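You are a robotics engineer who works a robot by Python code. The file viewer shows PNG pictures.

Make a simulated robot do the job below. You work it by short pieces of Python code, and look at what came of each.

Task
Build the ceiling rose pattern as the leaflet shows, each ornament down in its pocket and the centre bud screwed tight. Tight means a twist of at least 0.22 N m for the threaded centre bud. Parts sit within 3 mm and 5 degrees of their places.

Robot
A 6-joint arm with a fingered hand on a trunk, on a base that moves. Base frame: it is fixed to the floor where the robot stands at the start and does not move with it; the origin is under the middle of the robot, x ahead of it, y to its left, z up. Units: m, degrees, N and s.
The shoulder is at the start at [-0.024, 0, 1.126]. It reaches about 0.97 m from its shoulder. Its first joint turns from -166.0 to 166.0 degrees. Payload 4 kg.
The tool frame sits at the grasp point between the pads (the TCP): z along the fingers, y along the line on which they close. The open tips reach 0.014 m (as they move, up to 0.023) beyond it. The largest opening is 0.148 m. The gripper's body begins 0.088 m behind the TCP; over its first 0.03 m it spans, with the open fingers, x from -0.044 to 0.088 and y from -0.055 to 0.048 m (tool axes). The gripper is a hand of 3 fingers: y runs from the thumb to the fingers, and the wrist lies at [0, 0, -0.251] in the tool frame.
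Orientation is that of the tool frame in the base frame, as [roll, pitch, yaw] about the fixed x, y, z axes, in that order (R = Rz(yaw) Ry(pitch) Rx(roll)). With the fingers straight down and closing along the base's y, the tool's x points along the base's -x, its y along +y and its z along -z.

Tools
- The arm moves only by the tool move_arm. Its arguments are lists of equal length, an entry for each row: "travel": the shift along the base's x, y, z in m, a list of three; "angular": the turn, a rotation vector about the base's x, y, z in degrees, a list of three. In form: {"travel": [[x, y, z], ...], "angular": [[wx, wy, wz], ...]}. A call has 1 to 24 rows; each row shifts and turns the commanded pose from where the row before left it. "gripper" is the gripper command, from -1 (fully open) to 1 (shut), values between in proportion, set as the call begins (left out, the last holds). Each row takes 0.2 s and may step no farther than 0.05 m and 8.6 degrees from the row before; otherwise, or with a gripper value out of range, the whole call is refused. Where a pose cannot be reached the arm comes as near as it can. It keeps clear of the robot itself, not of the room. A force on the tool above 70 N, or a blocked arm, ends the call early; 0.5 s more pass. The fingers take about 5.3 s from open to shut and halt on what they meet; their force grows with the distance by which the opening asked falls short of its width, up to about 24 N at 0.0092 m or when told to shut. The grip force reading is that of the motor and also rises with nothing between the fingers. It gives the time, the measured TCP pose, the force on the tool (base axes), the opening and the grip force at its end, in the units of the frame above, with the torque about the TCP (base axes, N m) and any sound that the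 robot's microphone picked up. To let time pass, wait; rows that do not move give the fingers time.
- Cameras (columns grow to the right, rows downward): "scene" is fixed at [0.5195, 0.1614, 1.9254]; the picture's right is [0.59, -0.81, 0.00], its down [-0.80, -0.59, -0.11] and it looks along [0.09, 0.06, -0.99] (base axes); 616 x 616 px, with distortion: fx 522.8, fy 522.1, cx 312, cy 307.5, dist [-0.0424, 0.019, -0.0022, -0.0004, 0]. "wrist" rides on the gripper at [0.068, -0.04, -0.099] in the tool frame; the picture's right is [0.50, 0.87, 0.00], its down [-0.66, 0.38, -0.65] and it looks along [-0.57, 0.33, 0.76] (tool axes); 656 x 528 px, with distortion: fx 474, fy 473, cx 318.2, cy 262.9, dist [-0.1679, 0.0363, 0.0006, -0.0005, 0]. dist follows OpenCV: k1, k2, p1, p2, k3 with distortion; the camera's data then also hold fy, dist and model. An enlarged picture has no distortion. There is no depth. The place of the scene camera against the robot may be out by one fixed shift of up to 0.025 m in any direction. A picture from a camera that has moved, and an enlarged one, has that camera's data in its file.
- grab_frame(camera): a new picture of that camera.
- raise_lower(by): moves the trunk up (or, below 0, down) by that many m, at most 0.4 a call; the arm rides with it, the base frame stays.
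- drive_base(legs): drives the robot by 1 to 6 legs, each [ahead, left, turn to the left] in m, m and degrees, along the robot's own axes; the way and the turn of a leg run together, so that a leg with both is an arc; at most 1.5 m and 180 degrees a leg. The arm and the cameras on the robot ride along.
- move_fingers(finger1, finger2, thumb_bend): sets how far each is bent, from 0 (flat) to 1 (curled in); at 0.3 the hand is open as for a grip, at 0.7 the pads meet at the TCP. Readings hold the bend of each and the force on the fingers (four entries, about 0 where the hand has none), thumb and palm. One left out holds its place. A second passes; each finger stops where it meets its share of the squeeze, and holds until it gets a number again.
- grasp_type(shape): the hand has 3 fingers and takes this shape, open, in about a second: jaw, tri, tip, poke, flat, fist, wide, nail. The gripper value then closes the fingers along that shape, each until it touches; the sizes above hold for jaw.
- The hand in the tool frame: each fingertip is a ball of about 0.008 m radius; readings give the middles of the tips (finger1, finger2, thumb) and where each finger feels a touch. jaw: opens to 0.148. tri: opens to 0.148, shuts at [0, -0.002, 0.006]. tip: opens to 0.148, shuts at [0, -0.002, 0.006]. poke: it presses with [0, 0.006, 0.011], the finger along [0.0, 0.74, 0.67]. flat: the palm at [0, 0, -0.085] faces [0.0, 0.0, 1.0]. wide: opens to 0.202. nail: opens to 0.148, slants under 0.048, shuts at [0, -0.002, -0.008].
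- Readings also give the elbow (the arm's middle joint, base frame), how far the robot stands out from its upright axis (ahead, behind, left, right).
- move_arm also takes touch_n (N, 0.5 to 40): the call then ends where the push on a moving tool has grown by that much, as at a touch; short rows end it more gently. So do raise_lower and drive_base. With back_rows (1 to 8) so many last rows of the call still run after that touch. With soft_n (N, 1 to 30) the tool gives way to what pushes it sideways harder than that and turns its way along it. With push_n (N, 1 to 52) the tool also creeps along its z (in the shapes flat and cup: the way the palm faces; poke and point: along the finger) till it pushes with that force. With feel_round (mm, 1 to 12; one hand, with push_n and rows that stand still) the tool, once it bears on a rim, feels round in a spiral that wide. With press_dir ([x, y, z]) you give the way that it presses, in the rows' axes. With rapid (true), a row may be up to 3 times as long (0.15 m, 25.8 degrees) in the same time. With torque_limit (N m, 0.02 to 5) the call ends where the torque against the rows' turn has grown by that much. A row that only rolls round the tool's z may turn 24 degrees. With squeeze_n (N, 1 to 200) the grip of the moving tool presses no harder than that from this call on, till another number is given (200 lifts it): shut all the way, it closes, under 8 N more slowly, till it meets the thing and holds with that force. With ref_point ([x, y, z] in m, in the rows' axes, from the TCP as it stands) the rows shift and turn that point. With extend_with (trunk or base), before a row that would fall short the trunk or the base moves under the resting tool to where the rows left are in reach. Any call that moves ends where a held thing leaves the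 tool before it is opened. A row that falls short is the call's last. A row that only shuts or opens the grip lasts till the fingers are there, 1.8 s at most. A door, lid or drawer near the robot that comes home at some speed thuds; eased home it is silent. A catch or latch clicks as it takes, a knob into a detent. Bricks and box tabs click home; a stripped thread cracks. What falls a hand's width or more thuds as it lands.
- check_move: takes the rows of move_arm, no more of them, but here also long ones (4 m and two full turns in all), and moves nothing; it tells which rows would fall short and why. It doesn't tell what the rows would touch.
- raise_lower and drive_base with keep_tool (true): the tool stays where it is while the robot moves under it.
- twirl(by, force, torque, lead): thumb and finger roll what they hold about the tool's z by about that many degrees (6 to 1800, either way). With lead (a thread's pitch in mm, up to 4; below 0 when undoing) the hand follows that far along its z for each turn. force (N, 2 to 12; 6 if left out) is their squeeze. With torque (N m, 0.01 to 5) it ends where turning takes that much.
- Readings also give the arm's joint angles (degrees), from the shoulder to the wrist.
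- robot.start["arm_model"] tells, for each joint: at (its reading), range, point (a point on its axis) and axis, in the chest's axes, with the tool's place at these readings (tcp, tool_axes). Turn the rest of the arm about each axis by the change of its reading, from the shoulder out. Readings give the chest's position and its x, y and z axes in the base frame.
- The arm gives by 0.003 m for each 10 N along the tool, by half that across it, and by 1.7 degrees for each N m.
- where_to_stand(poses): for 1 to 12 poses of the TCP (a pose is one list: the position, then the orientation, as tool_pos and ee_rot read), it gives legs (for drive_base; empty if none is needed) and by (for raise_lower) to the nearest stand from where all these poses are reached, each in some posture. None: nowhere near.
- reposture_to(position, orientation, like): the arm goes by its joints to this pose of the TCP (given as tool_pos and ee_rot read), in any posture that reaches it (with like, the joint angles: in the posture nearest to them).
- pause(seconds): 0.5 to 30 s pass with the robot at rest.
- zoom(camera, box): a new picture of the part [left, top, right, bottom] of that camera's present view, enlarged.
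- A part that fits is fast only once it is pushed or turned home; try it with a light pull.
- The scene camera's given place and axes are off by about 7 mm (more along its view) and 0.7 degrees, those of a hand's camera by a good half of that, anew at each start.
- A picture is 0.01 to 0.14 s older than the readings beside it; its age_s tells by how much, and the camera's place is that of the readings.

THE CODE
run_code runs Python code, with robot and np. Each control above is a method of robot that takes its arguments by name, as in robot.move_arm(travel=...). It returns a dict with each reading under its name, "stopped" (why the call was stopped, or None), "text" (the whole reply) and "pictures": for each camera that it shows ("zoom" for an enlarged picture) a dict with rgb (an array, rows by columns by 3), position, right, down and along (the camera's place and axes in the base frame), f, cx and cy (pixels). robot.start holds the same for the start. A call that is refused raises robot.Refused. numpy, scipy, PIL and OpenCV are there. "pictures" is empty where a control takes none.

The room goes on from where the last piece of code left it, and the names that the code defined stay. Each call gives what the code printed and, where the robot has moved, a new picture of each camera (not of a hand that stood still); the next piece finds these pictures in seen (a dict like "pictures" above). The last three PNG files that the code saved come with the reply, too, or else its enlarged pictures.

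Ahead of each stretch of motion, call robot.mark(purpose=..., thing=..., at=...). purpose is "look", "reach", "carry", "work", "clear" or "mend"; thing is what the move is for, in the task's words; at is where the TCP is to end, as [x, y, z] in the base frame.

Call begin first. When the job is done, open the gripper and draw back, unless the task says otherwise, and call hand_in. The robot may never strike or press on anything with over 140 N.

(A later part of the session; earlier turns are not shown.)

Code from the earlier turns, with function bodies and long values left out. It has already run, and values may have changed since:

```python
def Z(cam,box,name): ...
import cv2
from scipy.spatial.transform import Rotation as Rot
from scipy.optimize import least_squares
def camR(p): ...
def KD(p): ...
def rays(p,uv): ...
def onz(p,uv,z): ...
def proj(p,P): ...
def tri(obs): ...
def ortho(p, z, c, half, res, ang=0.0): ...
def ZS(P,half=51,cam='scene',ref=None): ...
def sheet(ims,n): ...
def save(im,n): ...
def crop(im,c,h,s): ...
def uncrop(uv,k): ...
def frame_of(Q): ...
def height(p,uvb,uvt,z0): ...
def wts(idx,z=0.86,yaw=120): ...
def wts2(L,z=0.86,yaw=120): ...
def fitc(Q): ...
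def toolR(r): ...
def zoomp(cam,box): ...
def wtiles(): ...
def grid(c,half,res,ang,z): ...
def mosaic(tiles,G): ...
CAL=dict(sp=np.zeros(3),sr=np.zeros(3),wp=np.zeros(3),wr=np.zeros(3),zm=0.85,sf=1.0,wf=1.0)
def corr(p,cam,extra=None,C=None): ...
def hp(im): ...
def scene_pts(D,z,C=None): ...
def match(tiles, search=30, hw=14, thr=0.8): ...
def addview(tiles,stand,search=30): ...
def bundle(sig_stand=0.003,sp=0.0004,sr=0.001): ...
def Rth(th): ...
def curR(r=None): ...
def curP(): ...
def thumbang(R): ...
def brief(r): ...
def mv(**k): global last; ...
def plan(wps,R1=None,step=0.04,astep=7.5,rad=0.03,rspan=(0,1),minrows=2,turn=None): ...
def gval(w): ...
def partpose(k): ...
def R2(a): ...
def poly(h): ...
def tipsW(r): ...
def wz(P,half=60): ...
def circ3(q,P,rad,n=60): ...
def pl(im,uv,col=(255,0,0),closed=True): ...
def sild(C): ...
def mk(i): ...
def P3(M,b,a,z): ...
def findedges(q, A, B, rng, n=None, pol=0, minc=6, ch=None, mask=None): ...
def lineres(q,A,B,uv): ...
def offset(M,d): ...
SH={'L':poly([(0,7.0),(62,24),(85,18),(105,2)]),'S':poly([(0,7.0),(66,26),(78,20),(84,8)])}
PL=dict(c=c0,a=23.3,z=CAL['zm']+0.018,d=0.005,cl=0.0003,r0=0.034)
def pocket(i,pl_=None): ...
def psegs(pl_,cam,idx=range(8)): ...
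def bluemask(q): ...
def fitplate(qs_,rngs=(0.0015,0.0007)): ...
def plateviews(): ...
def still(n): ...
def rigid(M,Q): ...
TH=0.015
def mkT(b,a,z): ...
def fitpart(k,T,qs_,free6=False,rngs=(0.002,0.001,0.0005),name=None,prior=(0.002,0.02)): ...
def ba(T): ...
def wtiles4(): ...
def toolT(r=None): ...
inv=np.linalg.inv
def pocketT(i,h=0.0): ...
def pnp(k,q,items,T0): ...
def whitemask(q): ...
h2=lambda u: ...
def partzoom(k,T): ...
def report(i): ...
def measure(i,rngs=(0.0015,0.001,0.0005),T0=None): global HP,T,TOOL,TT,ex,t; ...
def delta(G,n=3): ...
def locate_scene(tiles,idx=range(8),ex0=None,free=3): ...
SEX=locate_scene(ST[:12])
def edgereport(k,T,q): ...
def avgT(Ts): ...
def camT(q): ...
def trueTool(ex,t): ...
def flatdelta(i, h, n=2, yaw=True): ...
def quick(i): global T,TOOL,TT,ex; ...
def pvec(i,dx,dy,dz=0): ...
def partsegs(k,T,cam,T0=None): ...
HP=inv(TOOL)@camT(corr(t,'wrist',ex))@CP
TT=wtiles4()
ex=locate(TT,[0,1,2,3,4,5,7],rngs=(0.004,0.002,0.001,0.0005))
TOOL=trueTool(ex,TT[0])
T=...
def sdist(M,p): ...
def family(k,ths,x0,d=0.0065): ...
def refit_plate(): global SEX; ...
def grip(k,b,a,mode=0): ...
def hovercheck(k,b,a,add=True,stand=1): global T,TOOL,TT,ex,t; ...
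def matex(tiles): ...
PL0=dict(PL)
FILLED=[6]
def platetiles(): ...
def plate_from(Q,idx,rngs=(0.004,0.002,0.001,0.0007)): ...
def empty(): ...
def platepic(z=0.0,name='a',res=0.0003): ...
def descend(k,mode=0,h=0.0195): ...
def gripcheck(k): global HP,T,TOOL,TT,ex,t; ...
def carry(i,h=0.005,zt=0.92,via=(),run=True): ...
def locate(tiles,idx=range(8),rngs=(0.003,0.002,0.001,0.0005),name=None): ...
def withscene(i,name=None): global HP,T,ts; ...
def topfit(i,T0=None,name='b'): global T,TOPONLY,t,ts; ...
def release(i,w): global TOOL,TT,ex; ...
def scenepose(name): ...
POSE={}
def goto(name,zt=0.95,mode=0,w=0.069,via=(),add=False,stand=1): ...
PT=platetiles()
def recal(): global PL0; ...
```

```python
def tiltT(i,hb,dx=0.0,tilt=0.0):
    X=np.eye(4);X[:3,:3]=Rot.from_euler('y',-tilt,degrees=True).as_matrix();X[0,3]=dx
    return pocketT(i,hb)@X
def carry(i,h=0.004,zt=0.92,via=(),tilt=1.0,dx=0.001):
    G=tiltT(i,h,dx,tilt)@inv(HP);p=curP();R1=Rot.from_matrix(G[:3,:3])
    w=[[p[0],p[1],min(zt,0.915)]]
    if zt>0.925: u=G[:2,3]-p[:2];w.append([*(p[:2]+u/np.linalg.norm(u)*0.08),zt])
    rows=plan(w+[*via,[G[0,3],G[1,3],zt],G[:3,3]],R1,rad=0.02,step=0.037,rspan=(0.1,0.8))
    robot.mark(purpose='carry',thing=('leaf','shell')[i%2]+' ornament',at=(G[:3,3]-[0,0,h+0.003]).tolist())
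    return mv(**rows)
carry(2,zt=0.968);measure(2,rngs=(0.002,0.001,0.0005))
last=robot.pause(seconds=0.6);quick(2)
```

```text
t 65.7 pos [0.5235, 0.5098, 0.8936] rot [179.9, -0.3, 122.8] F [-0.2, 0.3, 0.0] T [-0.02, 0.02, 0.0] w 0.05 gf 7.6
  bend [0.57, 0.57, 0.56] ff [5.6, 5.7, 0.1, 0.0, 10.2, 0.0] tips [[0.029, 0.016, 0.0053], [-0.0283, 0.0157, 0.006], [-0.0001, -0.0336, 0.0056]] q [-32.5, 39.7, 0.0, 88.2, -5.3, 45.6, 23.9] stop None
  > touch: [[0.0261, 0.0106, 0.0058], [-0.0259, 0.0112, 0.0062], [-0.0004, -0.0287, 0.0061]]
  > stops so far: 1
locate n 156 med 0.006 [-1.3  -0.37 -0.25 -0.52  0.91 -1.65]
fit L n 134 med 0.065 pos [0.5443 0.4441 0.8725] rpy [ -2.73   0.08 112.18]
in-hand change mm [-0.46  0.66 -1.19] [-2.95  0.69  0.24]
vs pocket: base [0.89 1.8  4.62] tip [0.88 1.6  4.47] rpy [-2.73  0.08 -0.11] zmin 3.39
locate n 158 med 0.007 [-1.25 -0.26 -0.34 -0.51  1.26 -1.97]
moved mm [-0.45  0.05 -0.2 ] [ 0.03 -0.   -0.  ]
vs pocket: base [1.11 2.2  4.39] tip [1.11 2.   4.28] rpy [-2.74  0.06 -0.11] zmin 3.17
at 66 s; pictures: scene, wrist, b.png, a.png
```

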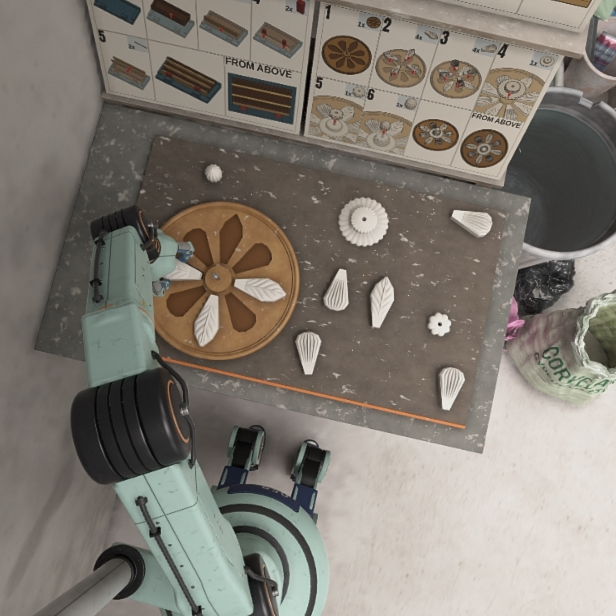

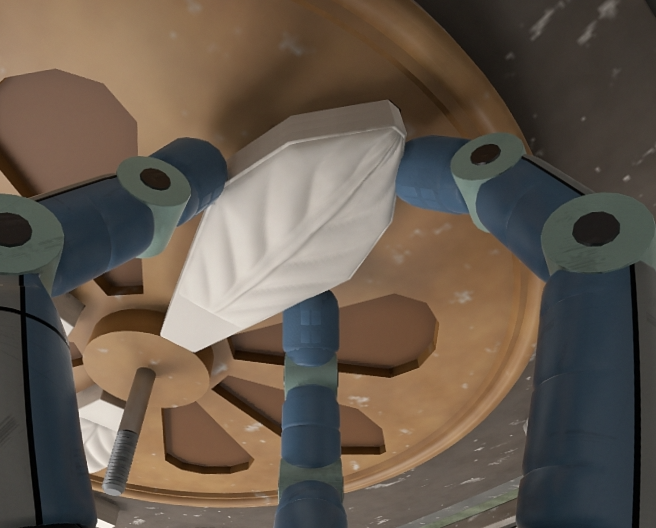

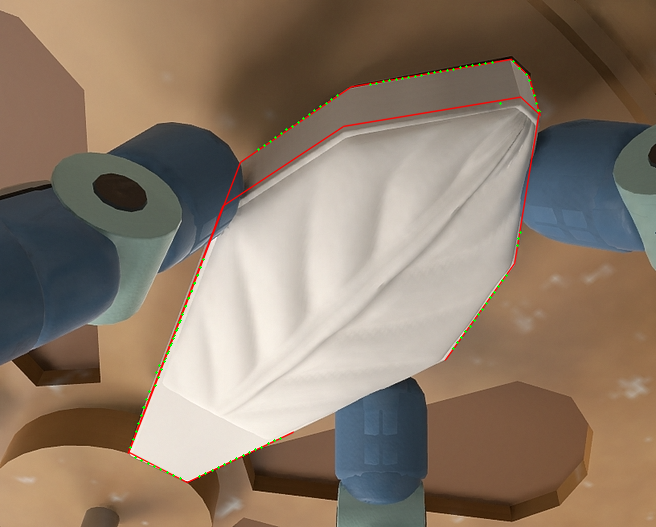

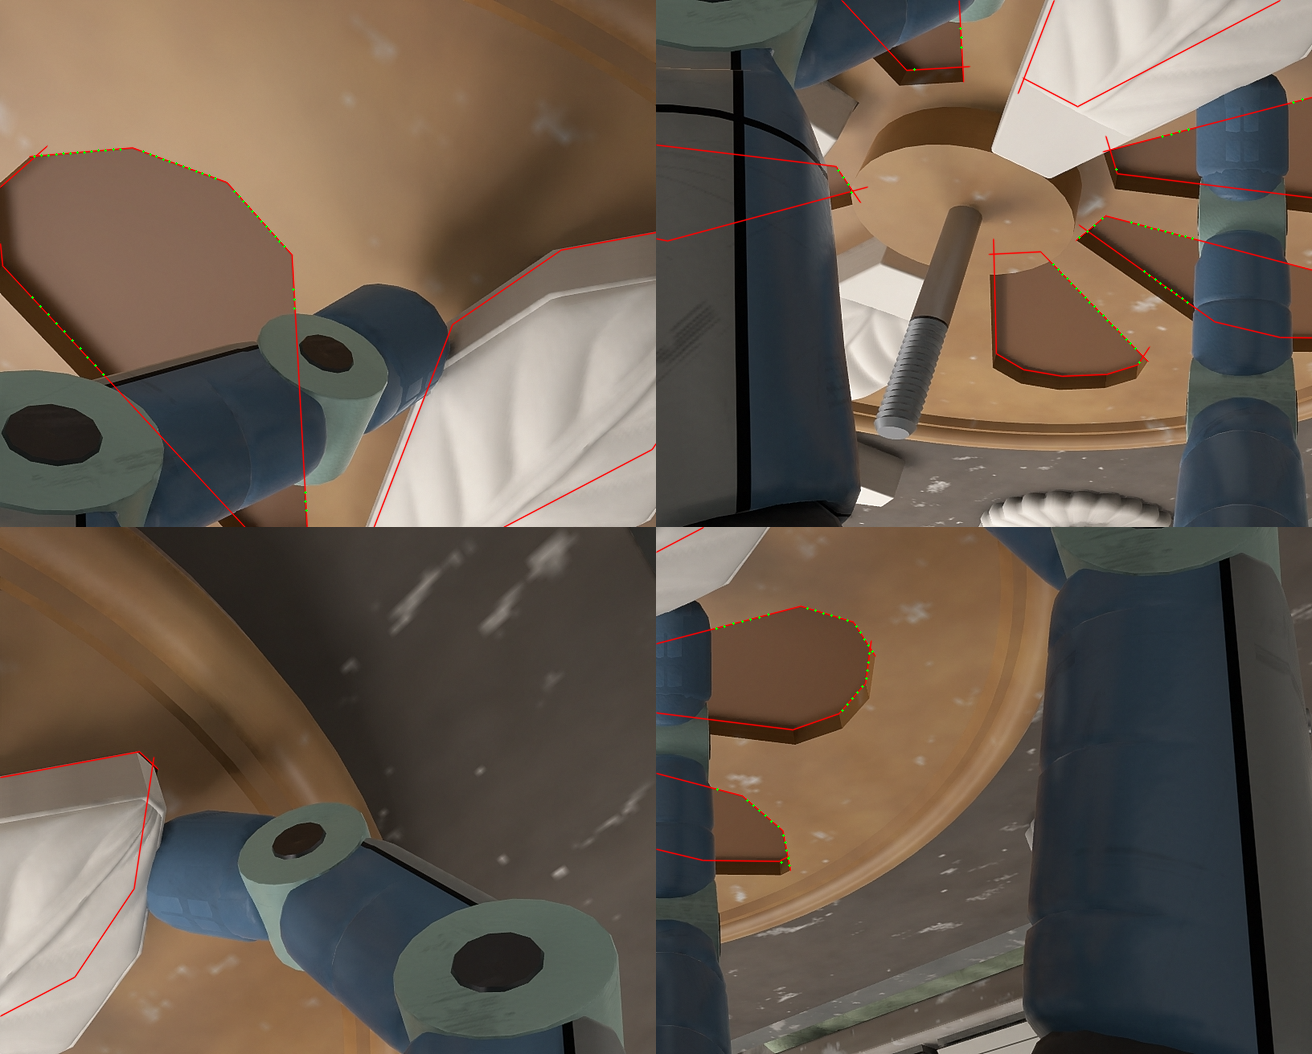

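```python
def fitpart(k,T,qs_,free6=False,rngs=(0.002,0.001,0.0005),name=None):
    masks=[bluemask(q) for q in qs_]
    for it,rg in enumerate(rngs):
        obs=[]
        for q,m in zip(qs_,masks):
            ob=[];S=partsegs(k,T,q['position'])
            for A,B,pol in S:
                sc=q['f']/np.linalg.norm(A-q['position'])
                if pol: ob.append(findedges(q,A,B,max(2,rg*sc),pol=-1,mask=m,minc=10))
                else:
                    n=np.cross(A-q['position'],B-q['position']);wall=abs(n@T[:3,2])/np.linalg.norm(n)*TH
                    ob.append(findedges(q,A,B,max(2,min(rg,wall*0.45)*sc),pol=-1,mask=m,minc=6) if wall>0.0012 else np.zeros((0,2)))
            obs.append(ob)
        c=T[:3,:3]@[0.055,0,0.007]+T[:3,3]
        def up(x):
            x=x if free6 else np.array([x[0],x[1],0,0,0,x[2]]);D=np.eye(4);D[:3,:3]=Rot.from_rotvec(x[3:]*20).as_matrix();D[:3,3]=x[:3]+c-D[:3,:3]@c;return D@T
        w=np.array([.01,.01,1.5,3,3,.01]) if (free6 and rg>0.0012) else 0.01
        def res(x): return np.concatenate([lineres(q,A,B,o)*(1 if pol else 0.6) for q,ob in zip(qs_,obs) for (A,B,pol),o in zip(partsegs(k,up(x),q['position'],T),ob) if len(o)]+[x*w])*1000
        s=least_squares(res,np.zeros(6 if free6 else 3),loss='soft_l1' if rg>0.0008 else 'cauchy',f_scale=rg*200,x_scale=0.001);T=up(s.x)
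    e=Rot.from_matrix(T[:3,:3]).as_euler('xyz',degrees=True)
    print('fit',k,'n',len(s.fun),'med',round(np.median(abs(s.fun)),3),'pos',T[:3,3].round(5),'rpy',e.round(2))
    if name:
        ims=[]
        for q,ob in zip(qs_,obs):
            im=q['rgb'].copy()
            for (A,B,pol),o in zip(partsegs(k,T,q['position']),ob):
                pl(im,proj(q,[A,B]),(255,0,0),False)
                for u in o: cv2.circle(im,(int(round(u[0])),int(round(u[1]))),1,(0,255,0),-1)
            ims.append(im)
        save(sheet(ims,min(2,len(ims))),name)
    return T
T0=tiltT(2,0.0048,0.0015,1.0);T0[:3,3]+=pvec(2,0,1.5)
t=partzoom('L',T0);T=fitpart('L',T0,[corr(t,'wrist',ex)],free6=True,rngs=(0.002,0.0015,0.001,0.0005));report(2)
withscene(2,'b')
```

```text
fit L n 143 med 0.013 pos [0.5432 0.4441 0.8724] rpy [ -0.1   -0.57 112.25]
vs pocket: base [1.27 2.81 4.59] tip [1.27 2.74 5.63] rpy [-0.1  -0.57 -0.04] zmin 4.58
fit L n 214 med 0.023 pos [0.5432 0.444  0.8723] rpy [  0.16  -0.45 112.25]
vs pocket: base [1.13 2.81 4.51] tip [1.12 2.73 5.33] rpy [ 0.16 -0.45 -0.04] zmin 4.49
at 66 s; pictures: b.png
```

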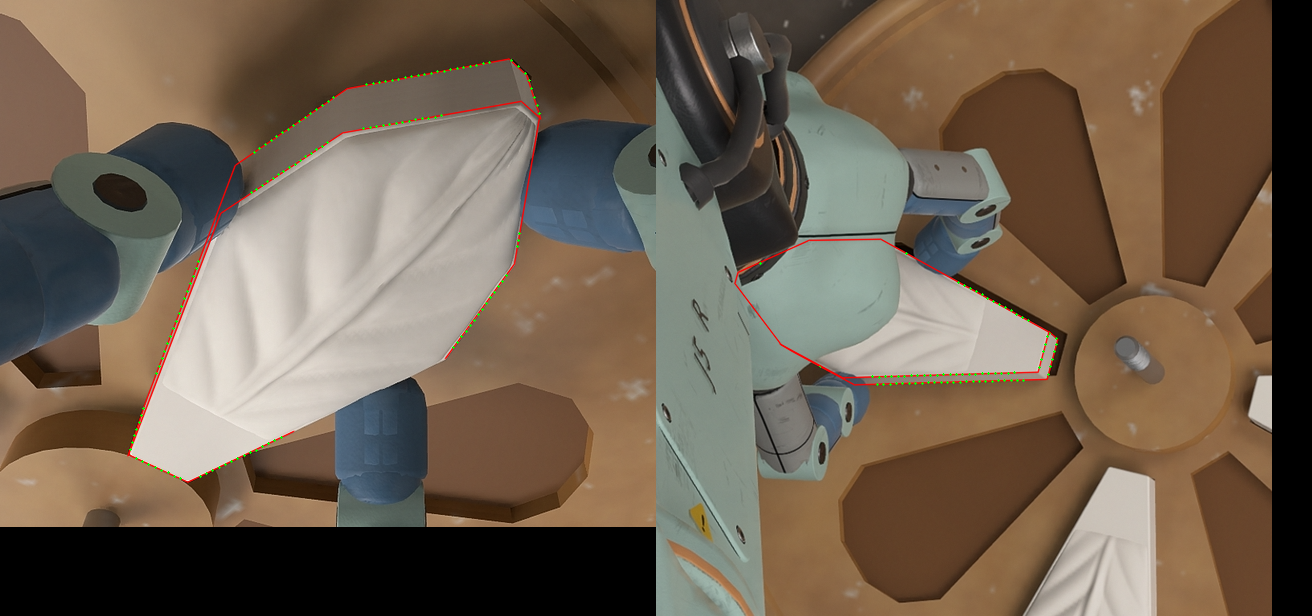

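```python
mv(**flatdelta(2,0.0010,3));quick(2)
save(partzoom('L',T)['rgb'],'a')
```

```text
delta mm [ 2.98  0.01 -3.91] yaw 0.04
t 67.1 pos [0.5252, 0.5067, 0.8893] rot [179.9, -0.3, 122.8] F [0.7, 0.3, -0.4] T [0.01, 0.02, -0.01] w 0.05 gf 7.8
  bend [0.57, 0.57, 0.56] ff [5.6, 5.7, 0.0, 0.1, 10.2, 0.1] tips [[0.029, 0.016, 0.0053], [-0.0283, 0.0157, 0.006], [-0.0001, -0.0336, 0.0056]] q [-32.2, 40.2, 0.0, 87.9, -5.2, 45.4, 23.6] stop None
  > touch: [[0.0266, 0.0105, 0.0066], [-0.026, 0.0105, 0.0063], [-0.0004, -0.0288, 0.0055]]
  > stops so far: 1
locate n 190 med 0.003 [-2.13 -1.23  0.8  -0.63  0.56 -1.27]
moved mm [ 3.53 -0.52 -3.81] [-0.01  0.05 -0.02]
vs pocket: base [-0.69 -0.21  0.7 ] tip [-0.69 -0.33  1.53] rpy [ 0.21 -0.45 -0.07] zmin 0.67
at 67 s; pictures: scene, wrist, a.png
```

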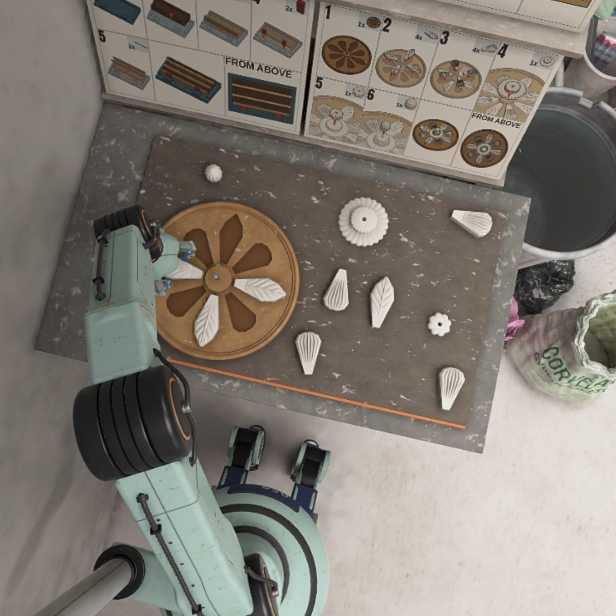

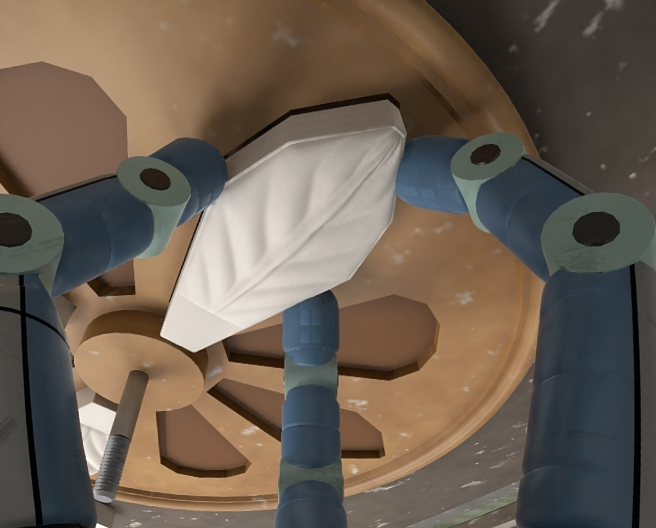

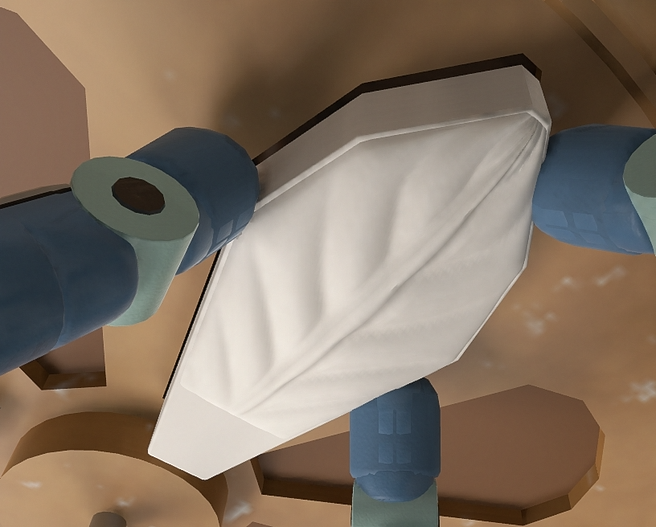

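```python
def insert(i,gain=1.0,bx=0.15,touch=4,hend=0.0168):
    E=inv(pocketT(i))@T;c=np.array([0.05,0,0,1]);e=(E@c-c)[:3]*1000
    dz=max(PL['z']+hend-TOOL[2,3],-0.0045-e[2]/1000);n=max(2,int(np.ceil(-dz/0.0013)))
    rows=[pvec(i,(bx-e[0])*gain,-e[1]*gain,0)]+[[0,0,dz/n]]*n;print('err',e.round(2),'dz',round(dz*1000,2))
    mv(travel=rows,angular=[[0,0,0]]*len(rows),touch_n=touch);quick(i);topfit(i)
insert(2)
```

```text
err [-0.69 -0.27  1.09] dz -4.43
t 68.5 pos [0.5241, 0.5089, 0.8853] rot [179.9, -0.3, 122.8] F [-0.6, -0.3, -0.7] T [0.0, 0.02, -0.01] w 0.05 gf 7.7
  bend [0.57, 0.57, 0.56] ff [5.6, 5.7, 0.0, 0.0, 10.2, 0.0] tips [[0.029, 0.016, 0.0053], [-0.0283, 0.0157, 0.006], [-0.0001, -0.0336, 0.0056]] q [-32.3, 40.6, 0.0, 88.0, -5.3, 44.9, 23.8] stop None
  > touch: [[0.0269, 0.0109, 0.0061], [-0.0264, 0.0108, 0.0054], [-0.0007, -0.0287, 0.0061]]
  > stops so far: 1
locate n 152 med 0.005 [-0.71  1.03 -0.06 -0.72  0.6  -0.85]
moved mm [-0.99  0.58 -3.98] [ 0.05 -0.1   0.03]
vs pocket: base [ 0.22  0.41 -3.29] tip [ 0.22  0.35 -2.45] rpy [ 0.1  -0.46 -0.03] zmin -3.31
fit L n 125 med 0.006 pos [0.5458 0.444  0.8645] rpy [ -0.44  -0.53 112.2 ]
vs pocket: base [ 0.22  0.37 -3.33] tip [ 0.21  0.21 -2.36] rpy [-0.44 -0.53 -0.08] zmin -3.39
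TCP over plate 17.25
at 69 s; pictures: scene, wrist, a.png, b.png
```

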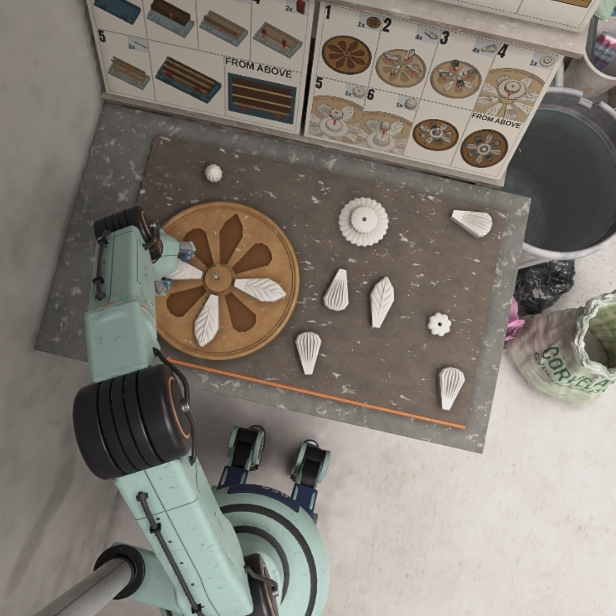

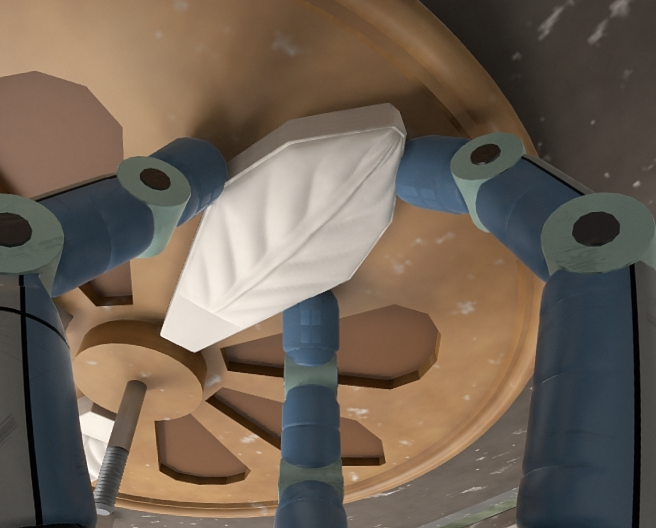

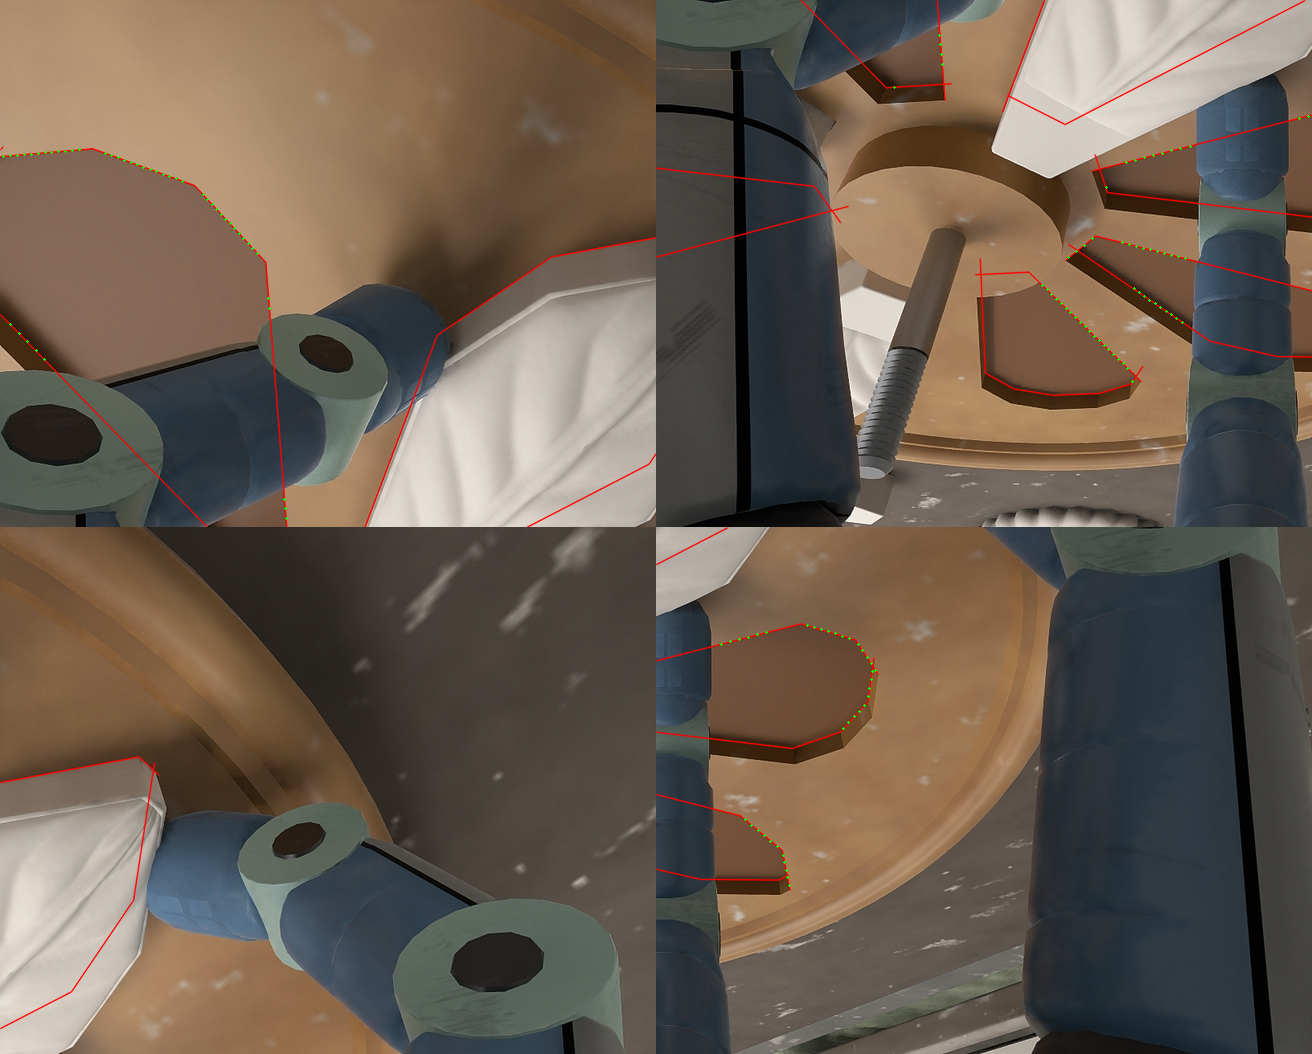

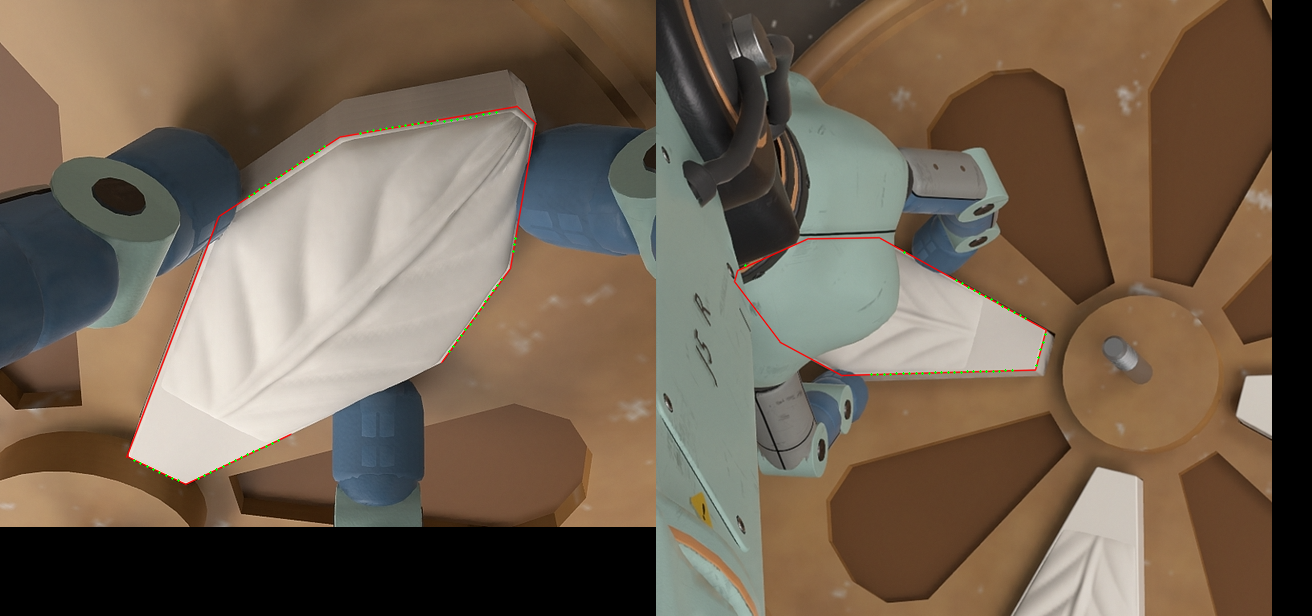

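```python
def seated(i):
    E=inv(pocketT(i))@T;z=(np.c_[SH['LS'[i%2]],np.zeros(8)]@E[:3,:3].T+E[:3,3])[:,2];return z.max()<-0.0033
release(2,0.061)
if seated(2): goto('L2',zt=0.96)
```

```text
t 70.4 pos [0.5239, 0.5076, 0.8884] rot [179.8, -0.3, 122.8] F [0.4, -0.4, -0.1] T [-0.03, 0.01, -0.02] w 0.0613 gf 0.0
  bend [0.54, 0.54, 0.53] ff [0.0, 0.1, 0.1, 0.0, 0.0, 0.1] tips [[0.0338, 0.0189, 0.0061], [-0.0335, 0.0187, 0.0061], [0.0003, -0.0389, 0.0057]] q [-32.3, 40.3, 0.0, 88.1, -5.3, 45.2, 23.7] stop None
  > stops so far: 1
locate n 166 med 0.003 [-0.96  0.98 -0.72  0.17  0.72  0.13]
fit L n 147 med 0.013 pos [0.5458 0.4438 0.8635] rpy [ -0.21   0.01 112.23]
vs pocket: base [-0.03  0.48 -4.3 ] tip [-0.03  0.37 -4.31] rpy [-0.21  0.01 -0.06] zmin -4.39
TCP over plate 20.06
fit L n 75 med 0.033 pos [0.6664 0.1    0.8509] rpy [ 0.    0.   23.19]
t 74.2 pos [0.7283, 0.1236, 0.8943] rot [179.8, 0.1, 32.3] F [0.0, 1.3, 0.2] T [0.01, -0.01, -0.02] w 0.0692 gf 0.0
  bend [0.52, 0.52, 0.51] ff [0.0, 0.0, 0.0, 0.0, 0.1, 0.1] tips [[0.0372, 0.0213, 0.0054], [-0.0369, 0.0209, 0.0062], [0.0001, -0.042, 0.0063]] q [13.5, 36.8, 0.0, 92.0, 2.4, 43.9, 63.3] stop None
  > stops so far: 1
mat n 50 med 0.024 [-1.39  0.94 -0.03  0.9   0.39  0.3 ]
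fit L n 154 med 0.03 pos [0.6661 0.0997 0.8509] rpy [ 0.    0.   23.21]
TCP in part [ 0.0678 -0.002   0.0433] 99.26205334403411
at 74 s; pictures: scene, wrist, c.png, b.png
```

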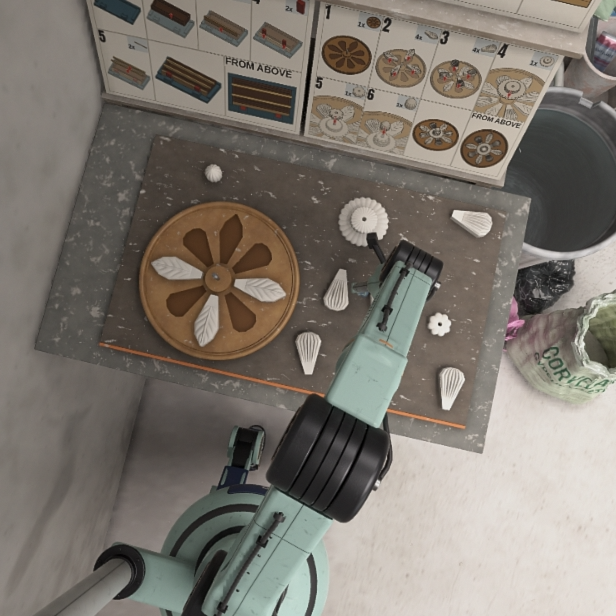

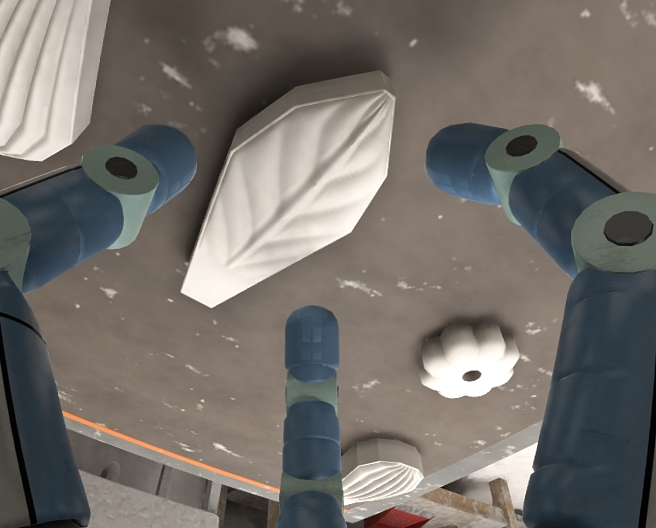

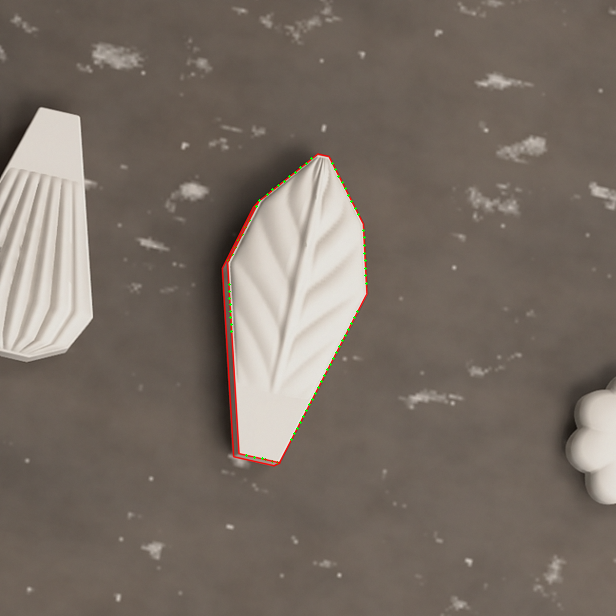

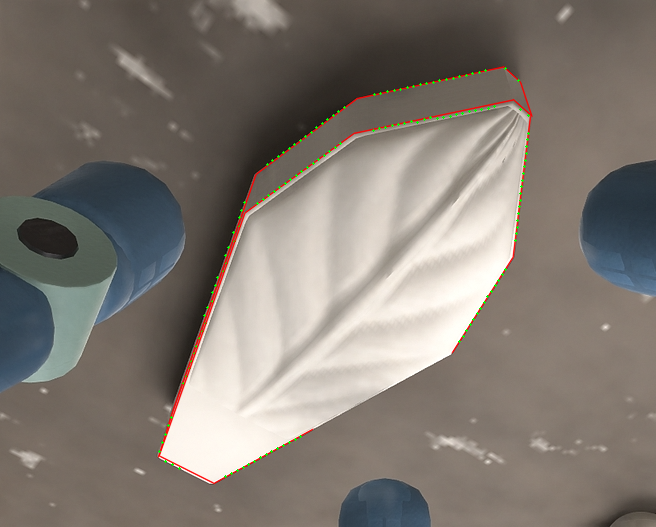

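```python
print(last['chest position'],last['trunk travel left (down, up)'])
PT=platetiles();plate_from([corr(x,'scene',SEX) for x in PT],empty(),(0.002,0.001,0.0007))
def pick(k,mode=0,h=0.020,sq=8):
    global TT,ex,TOOL
    if not descend(k,mode,h): return False
    TT=wtiles4();ex=matex(TT);TOOL=trueTool(ex,TT[0]);e=CAL['zm']+h-TOOL[2,3];print('height error mm',round(e*1000,2),last['chest position'])
    rows=still(6)
    if abs(e)>0.0008: rows['travel']=[[0,0,e]]+rows['travel'][1:]
    mv(**rows,gripper=1,squeeze_n=sq);gripcheck(k);return True
pick('L')
```

```text
[0.1519, 0.0416, 1.1304] [-0.275, 0.042]
plate n 370 med 0.035 [559.16 412.53] 22.28 from start mm [  2.92 -10.37] -0.73
d [ -0.5057  -1.5952 -23.2763] [ 0.0885 -0.0192 -0.262 ]
t 75.7 pos [0.7286, 0.1228, 0.8738] rot [179.8, 0.1, 32.3] F [0.4, -0.4, -0.3] T [-0.02, 0.01, 0.03] w 0.0692 gf 0.1
  bend [0.52, 0.52, 0.51] ff [0.1, 0.0, 0.0, 0.0, 0.0, 0.0] tips [[0.0372, 0.0213, 0.0054], [-0.0369, 0.0209, 0.0062], [0.0001, -0.042, 0.0063]] q [13.6, 38.8, 0.0, 92.3, 2.5, 41.6, 63.0] stop None
  > stops so far: 1
mat n 43 med 0.027 [1.71 1.5  0.43 0.39 0.18 0.19]
height error mm -2.8 [0.152, 0.0417, 1.1304]
t 77.0 pos [0.7292, 0.1215, 0.8709] rot [179.8, 0.1, 32.3] F [0.6, -0.8, 0.6] T [0.0, 0.0, 0.01] w 0.0503 gf 7.4
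  bend [0.57, 0.58, 0.55] ff [4.9, 5.1, 0.0, 0.1, 7.1, 0.1] tips [[0.0272, 0.0158, 0.0062], [-0.0264, 0.015, 0.0063], [-0.0005, -0.0349, 0.0061]] q [13.6, 39.1, 0.0, 92.2, 2.5, 41.3, 63.0] stop None
  > mean force: [-0.18, 0.28, -0.03]
  > touch: [[0.0249, 0.0105, 0.006], [-0.0241, 0.0112, 0.0063], [0.0014, -0.0298, 0.006]]
  > stops so far: 1
mat n 39 med 0.018 [ 0.05  1.85  0.22 -0.11  1.22  0.05]
fit L n 144 med 0.113 pos [0.6656 0.1006 0.8512] rpy [ 0.    0.   22.93]
fit L n 147 med 0.028 pos [0.6658 0.1009 0.8519] rpy [-0.57 -0.07 22.93]
TCP in part [ 0.0669 -0.0043  0.0186] 99.57045511896891
at 77 s; pictures: scene, wrist, b.png
```

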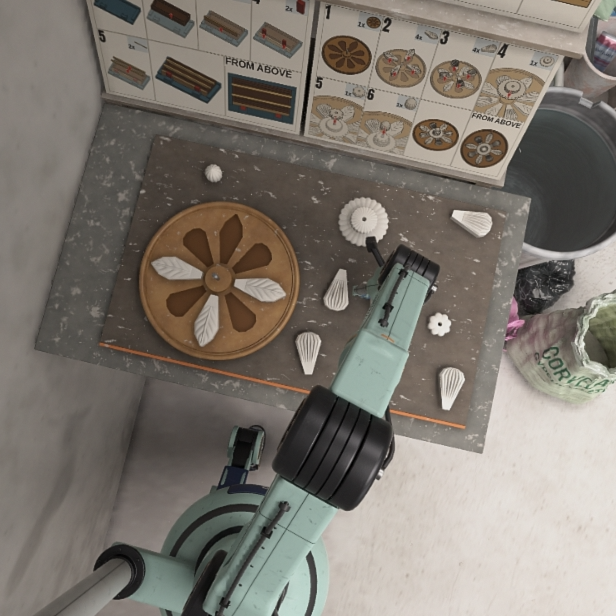

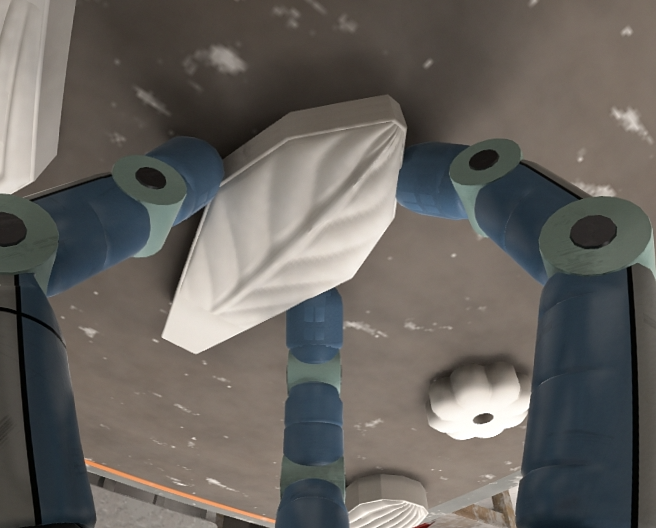

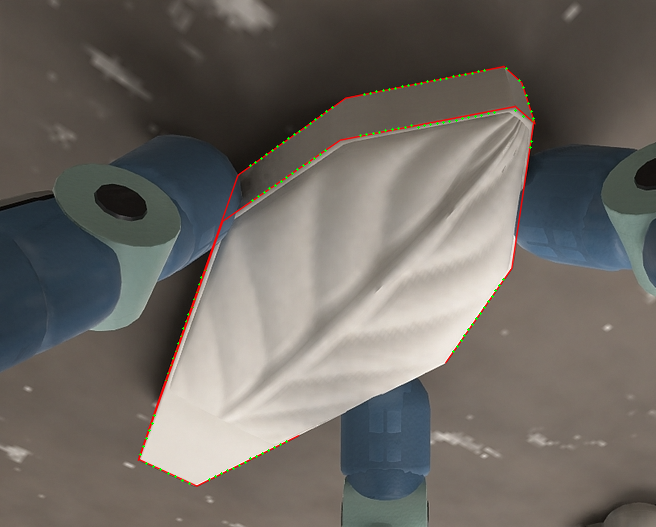

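```python
def plan(wps,R1=None,step=0.04,astep=7.5,rad=0.03,rspan=(0,1),minrows=2,settle=2,rv=None):
    P=[curP()]+[np.array(w,float) for w in wps];pts=[P[0]]
    for i in range(1,len(P)-1):
        a,b,c=P[i-1],P[i],P[i+1];la,lc=np.linalg.norm(a-b),np.linalg.norm(c-b)
        p0=b+(a-b)/la*min(rad,la*0.5);p2=b+(c-b)/lc*min(rad*1.5,lc*0.5)
        for u in np.linspace(0,1,12): pts.append((1-u)**2*p0+2*u*(1-u)*b+u*u*p2)
    pts.append(P[-1]);pts=np.array(pts);s=np.r_[0,np.cumsum(np.linalg.norm(np.diff(pts,axis=0),axis=1))]+np.arange(len(pts))*1e-12
    if rv is None: rv=(R1*curR().inv()).as_rotvec(degrees=True) if R1 is not None else np.zeros(3)
    for n in range(minrows,25-settle):
        x=(np.arange(n)+0.5)/n;v=np.minimum(1,np.minimum(x/0.2+0.1,(1-x)/0.35));u=np.r_[0,np.cumsum(v)]/v.sum()
        Q=np.c_[[np.interp(u*s[-1],s,pts[:,k]) for k in range(3)]].T
        w=np.clip((u-rspan[0])/(rspan[1]-rspan[0]),0,1)
        tr=np.diff(Q,axis=0);an=np.diff(w)[:,None]*rv
        if np.linalg.norm(tr,axis=1).max()<=step and np.linalg.norm(an,axis=1).max()<=astep: break
    return dict(travel=tr.tolist()+[[0,0,0]]*settle,angular=an.tolist()+[[0,0,0]]*settle)
carry(0,zt=0.925,dx=0.0);measure(0,rngs=(0.002,0.0015,0.001,0.0005));withscene(0,'b')
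```

```text
t 80.5 pos [0.6528, 0.4458, 0.8929] rot [-179.1, -1.0, 31.6] F [0.0, -0.5, -1.0] T [-0.01, -0.01, 0.0] w 0.052 gf 7.8
  bend [0.57, 0.58, 0.55] ff [5.3, 4.9, 0.1, 0.0, 9.2, 0.0] tips [[0.0272, 0.0148, 0.005], [-0.0259, 0.0145, 0.0059], [0.0006, -0.0362, 0.0059]] q [-18.9, 44.5, 0.0, 76.6, -2.3, 50.7, 99.4] stop None
  > mean force: [-0.21, 0.43, -0.9]
  > touch: [[0.0247, 0.0102, 0.0065], [-0.0232, 0.0096, 0.0052], [0.0008, -0.0307, 0.0064]]
  > stops so far: 1
locate n 168 med 0.009 [ 0.7   2.02 -0.9   1.59  0.09 -0.68]
fit L n 147 med 0.037 pos [0.5895 0.4276 0.874 ] rpy [ 0.55 -1.46 22.26]
in-hand change mm [0.   1.22 0.6 ] [ 0.02 -0.51  0.2 ]
vs pocket: base [-0.18  2.48  6.12] tip [-0.21  2.46  8.8 ] rpy [ 0.55 -1.46 -0.01] zmin 6.05
fit L n 161 med 0.03 pos [0.5895 0.4275 0.8739] rpy [ 0.35 -1.41 22.29]
vs pocket: base [-0.25  2.37  6.02] tip [-0.28  2.41  8.61] rpy [ 0.35 -1.41  0.02] zmin 5.98
at 81 s; pictures: scene, wrist, a.png, b.png
```

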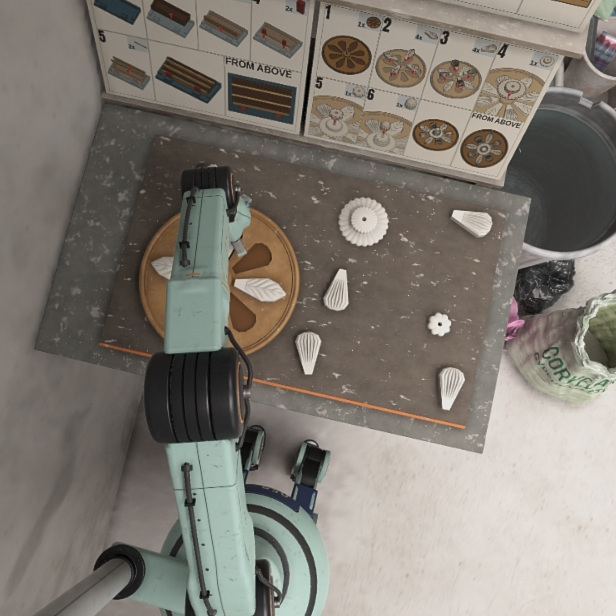

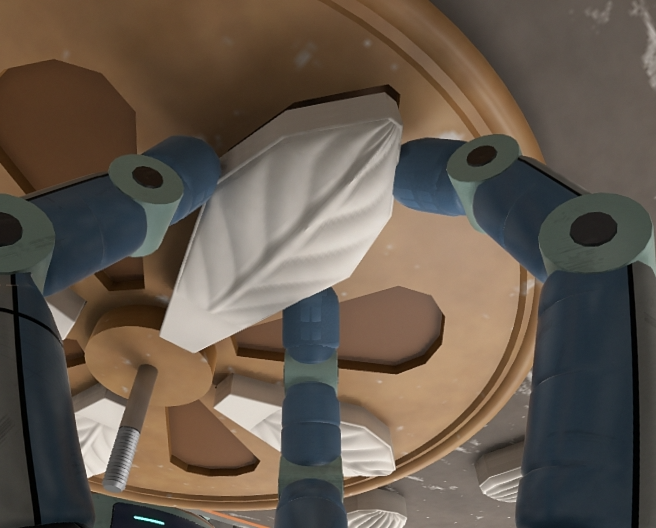

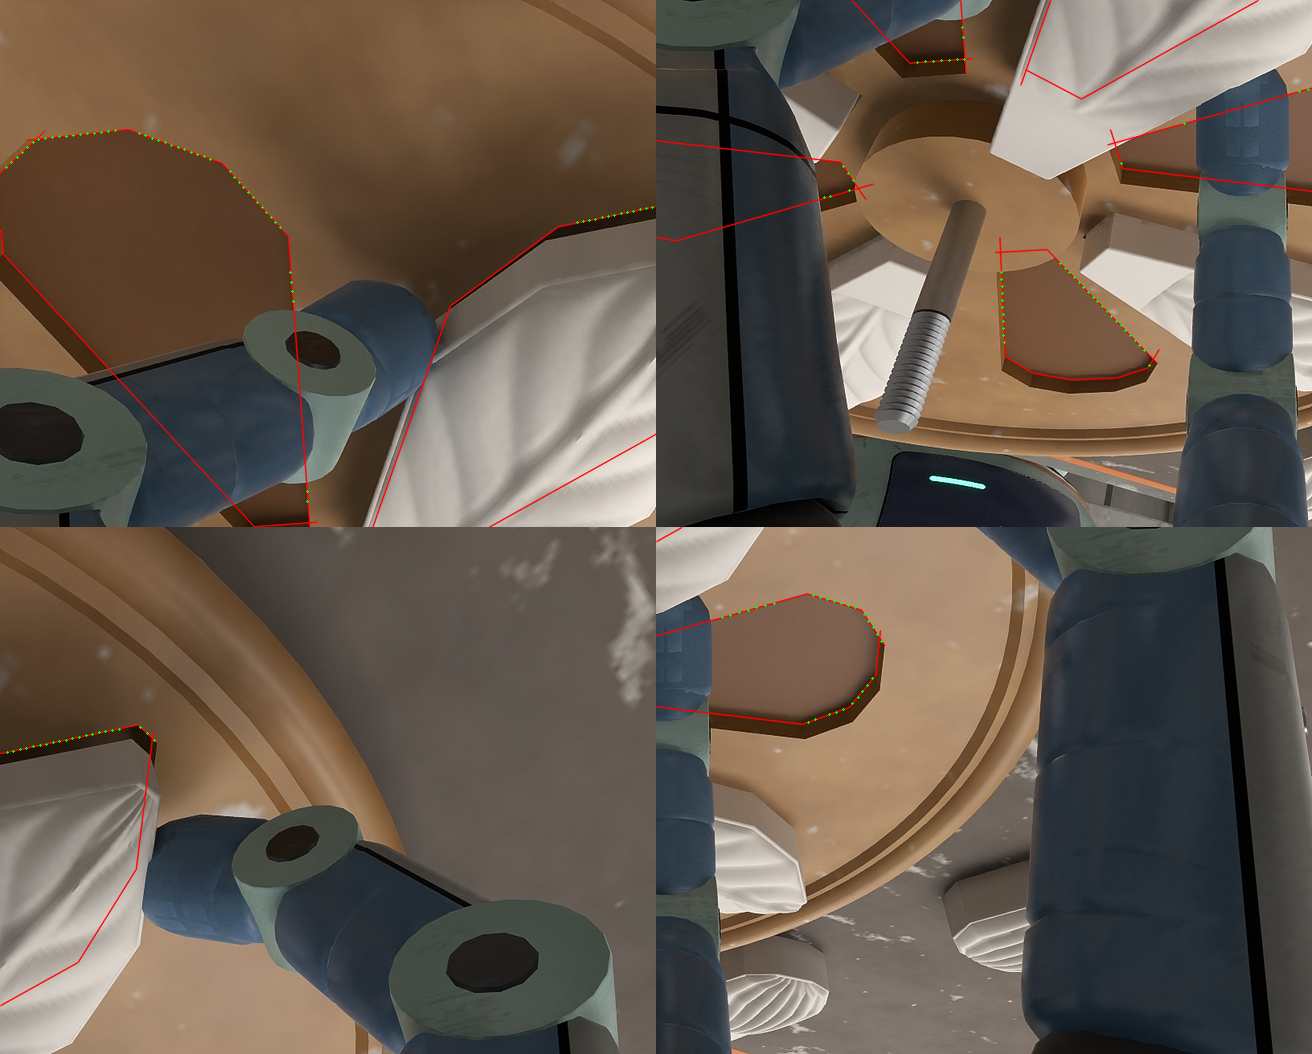

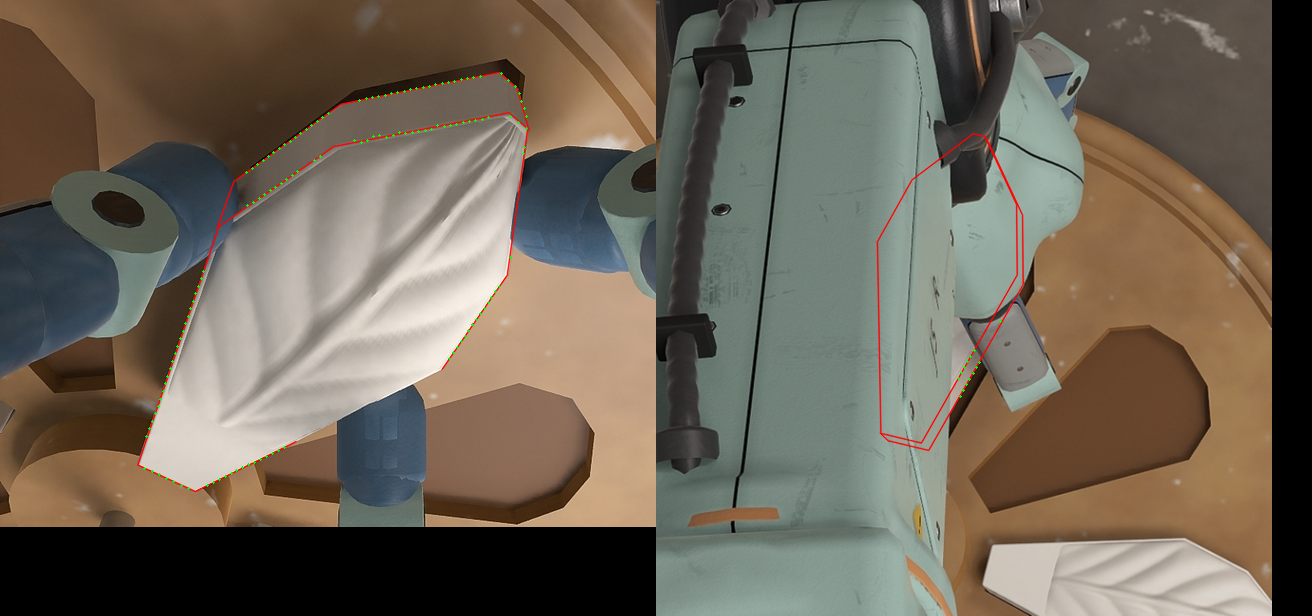

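```python
def perr(i):
    E=inv(pocketT(i))@T;C=np.c_[SH['LS'[i%2]],np.zeros(8)];D=(C@E[:3,:3].T+E[:3,3]-C)*1000;return abs(D[:,:2]).max()
mv(**delta(tiltT(0,0.0008,0,0.4),4));quick(0)
if perr(0)<1.2: insert(0,hend=0.0163)
```

```text
delta mm [ 1.41 -1.89 -6.37] deg [-0.71  0.81 -0.02]
t 81.6 pos [0.6564, 0.4451, 0.8848] rot [-179.2, -0.1, 31.7] F [-1.4, 0.1, 0.1] T [0.03, -0.02, 0.04] w 0.052 gf 8.0
  bend [0.57, 0.58, 0.55] ff [5.3, 4.8, 0.1, 0.0, 9.4, 0.1] tips [[0.0272, 0.0148, 0.005], [-0.0259, 0.0145, 0.0059], [0.0006, -0.0362, 0.0059]] q [-18.6, 45.8, 0.0, 75.3, -2.2, 51.6, 98.9] stop None
  > touch: [[0.0256, 0.0102, 0.0058], [-0.0239, 0.0084, 0.0059], [0.0003, -0.0303, 0.0062]]
  > stops so far: 1
locate n 129 med 0.008 [ 0.81  1.25 -0.48 -0.34 -0.79  0.29]
moved mm [ 2.13 -2.06 -7.55] [-0.55  0.75  0.03]
vs pocket: base [ 0.64 -0.46 -0.5 ] tip [ 0.63 -0.36  0.44] rpy [ 0.12 -0.51  0.05] zmin -0.52
err [ 0.63 -0.41 -0.06] dz -1.83
t 82.5 pos [0.6539, 0.4446, 0.8849] rot [-179.2, 0.0, 31.7] F [0.2, 0.1, 0.2] T [0.02, 0.0, 0.01] w 0.052 gf 8.1
  bend [0.57, 0.58, 0.55] ff [5.6, 5.0, 0.1, 0.0, 9.0, 0.0] tips [[0.0272, 0.0148, 0.005], [-0.0259, 0.0145, 0.0059], [0.0006, -0.0362, 0.0059]] q [-18.7, 45.9, 0.0, 75.5, -2.2, 51.4, 99.1] stop None
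  > touch: [[0.0254, 0.0099, 0.0063], [-0.0237, 0.0085, 0.0064], [0.0015, -0.0303, 0.0064]]
  > stops so far: 1
locate n 132 med 0.011 [-0.25  1.29  0.05  1.68  1.11  0.62]
moved mm [-1.35  0.47 -1.78] [-0.05  0.04 -0.02]
vs pocket: base [-0.45  0.5  -2.23] tip [-0.45  0.56 -1.39] rpy [ 0.09 -0.46  0.04] zmin -2.24
fit L n 109 med 0.018 pos [0.59   0.4256 0.8657] rpy [ 0.07 -0.41 22.39]
vs pocket: base [-0.53  0.45 -2.12] tip [-0.53  0.65 -1.38] rpy [ 0.07 -0.41  0.11] zmin -2.13
TCP over plate 16.34
at 83 s; pictures: scene, wrist, a.png, b.png
```

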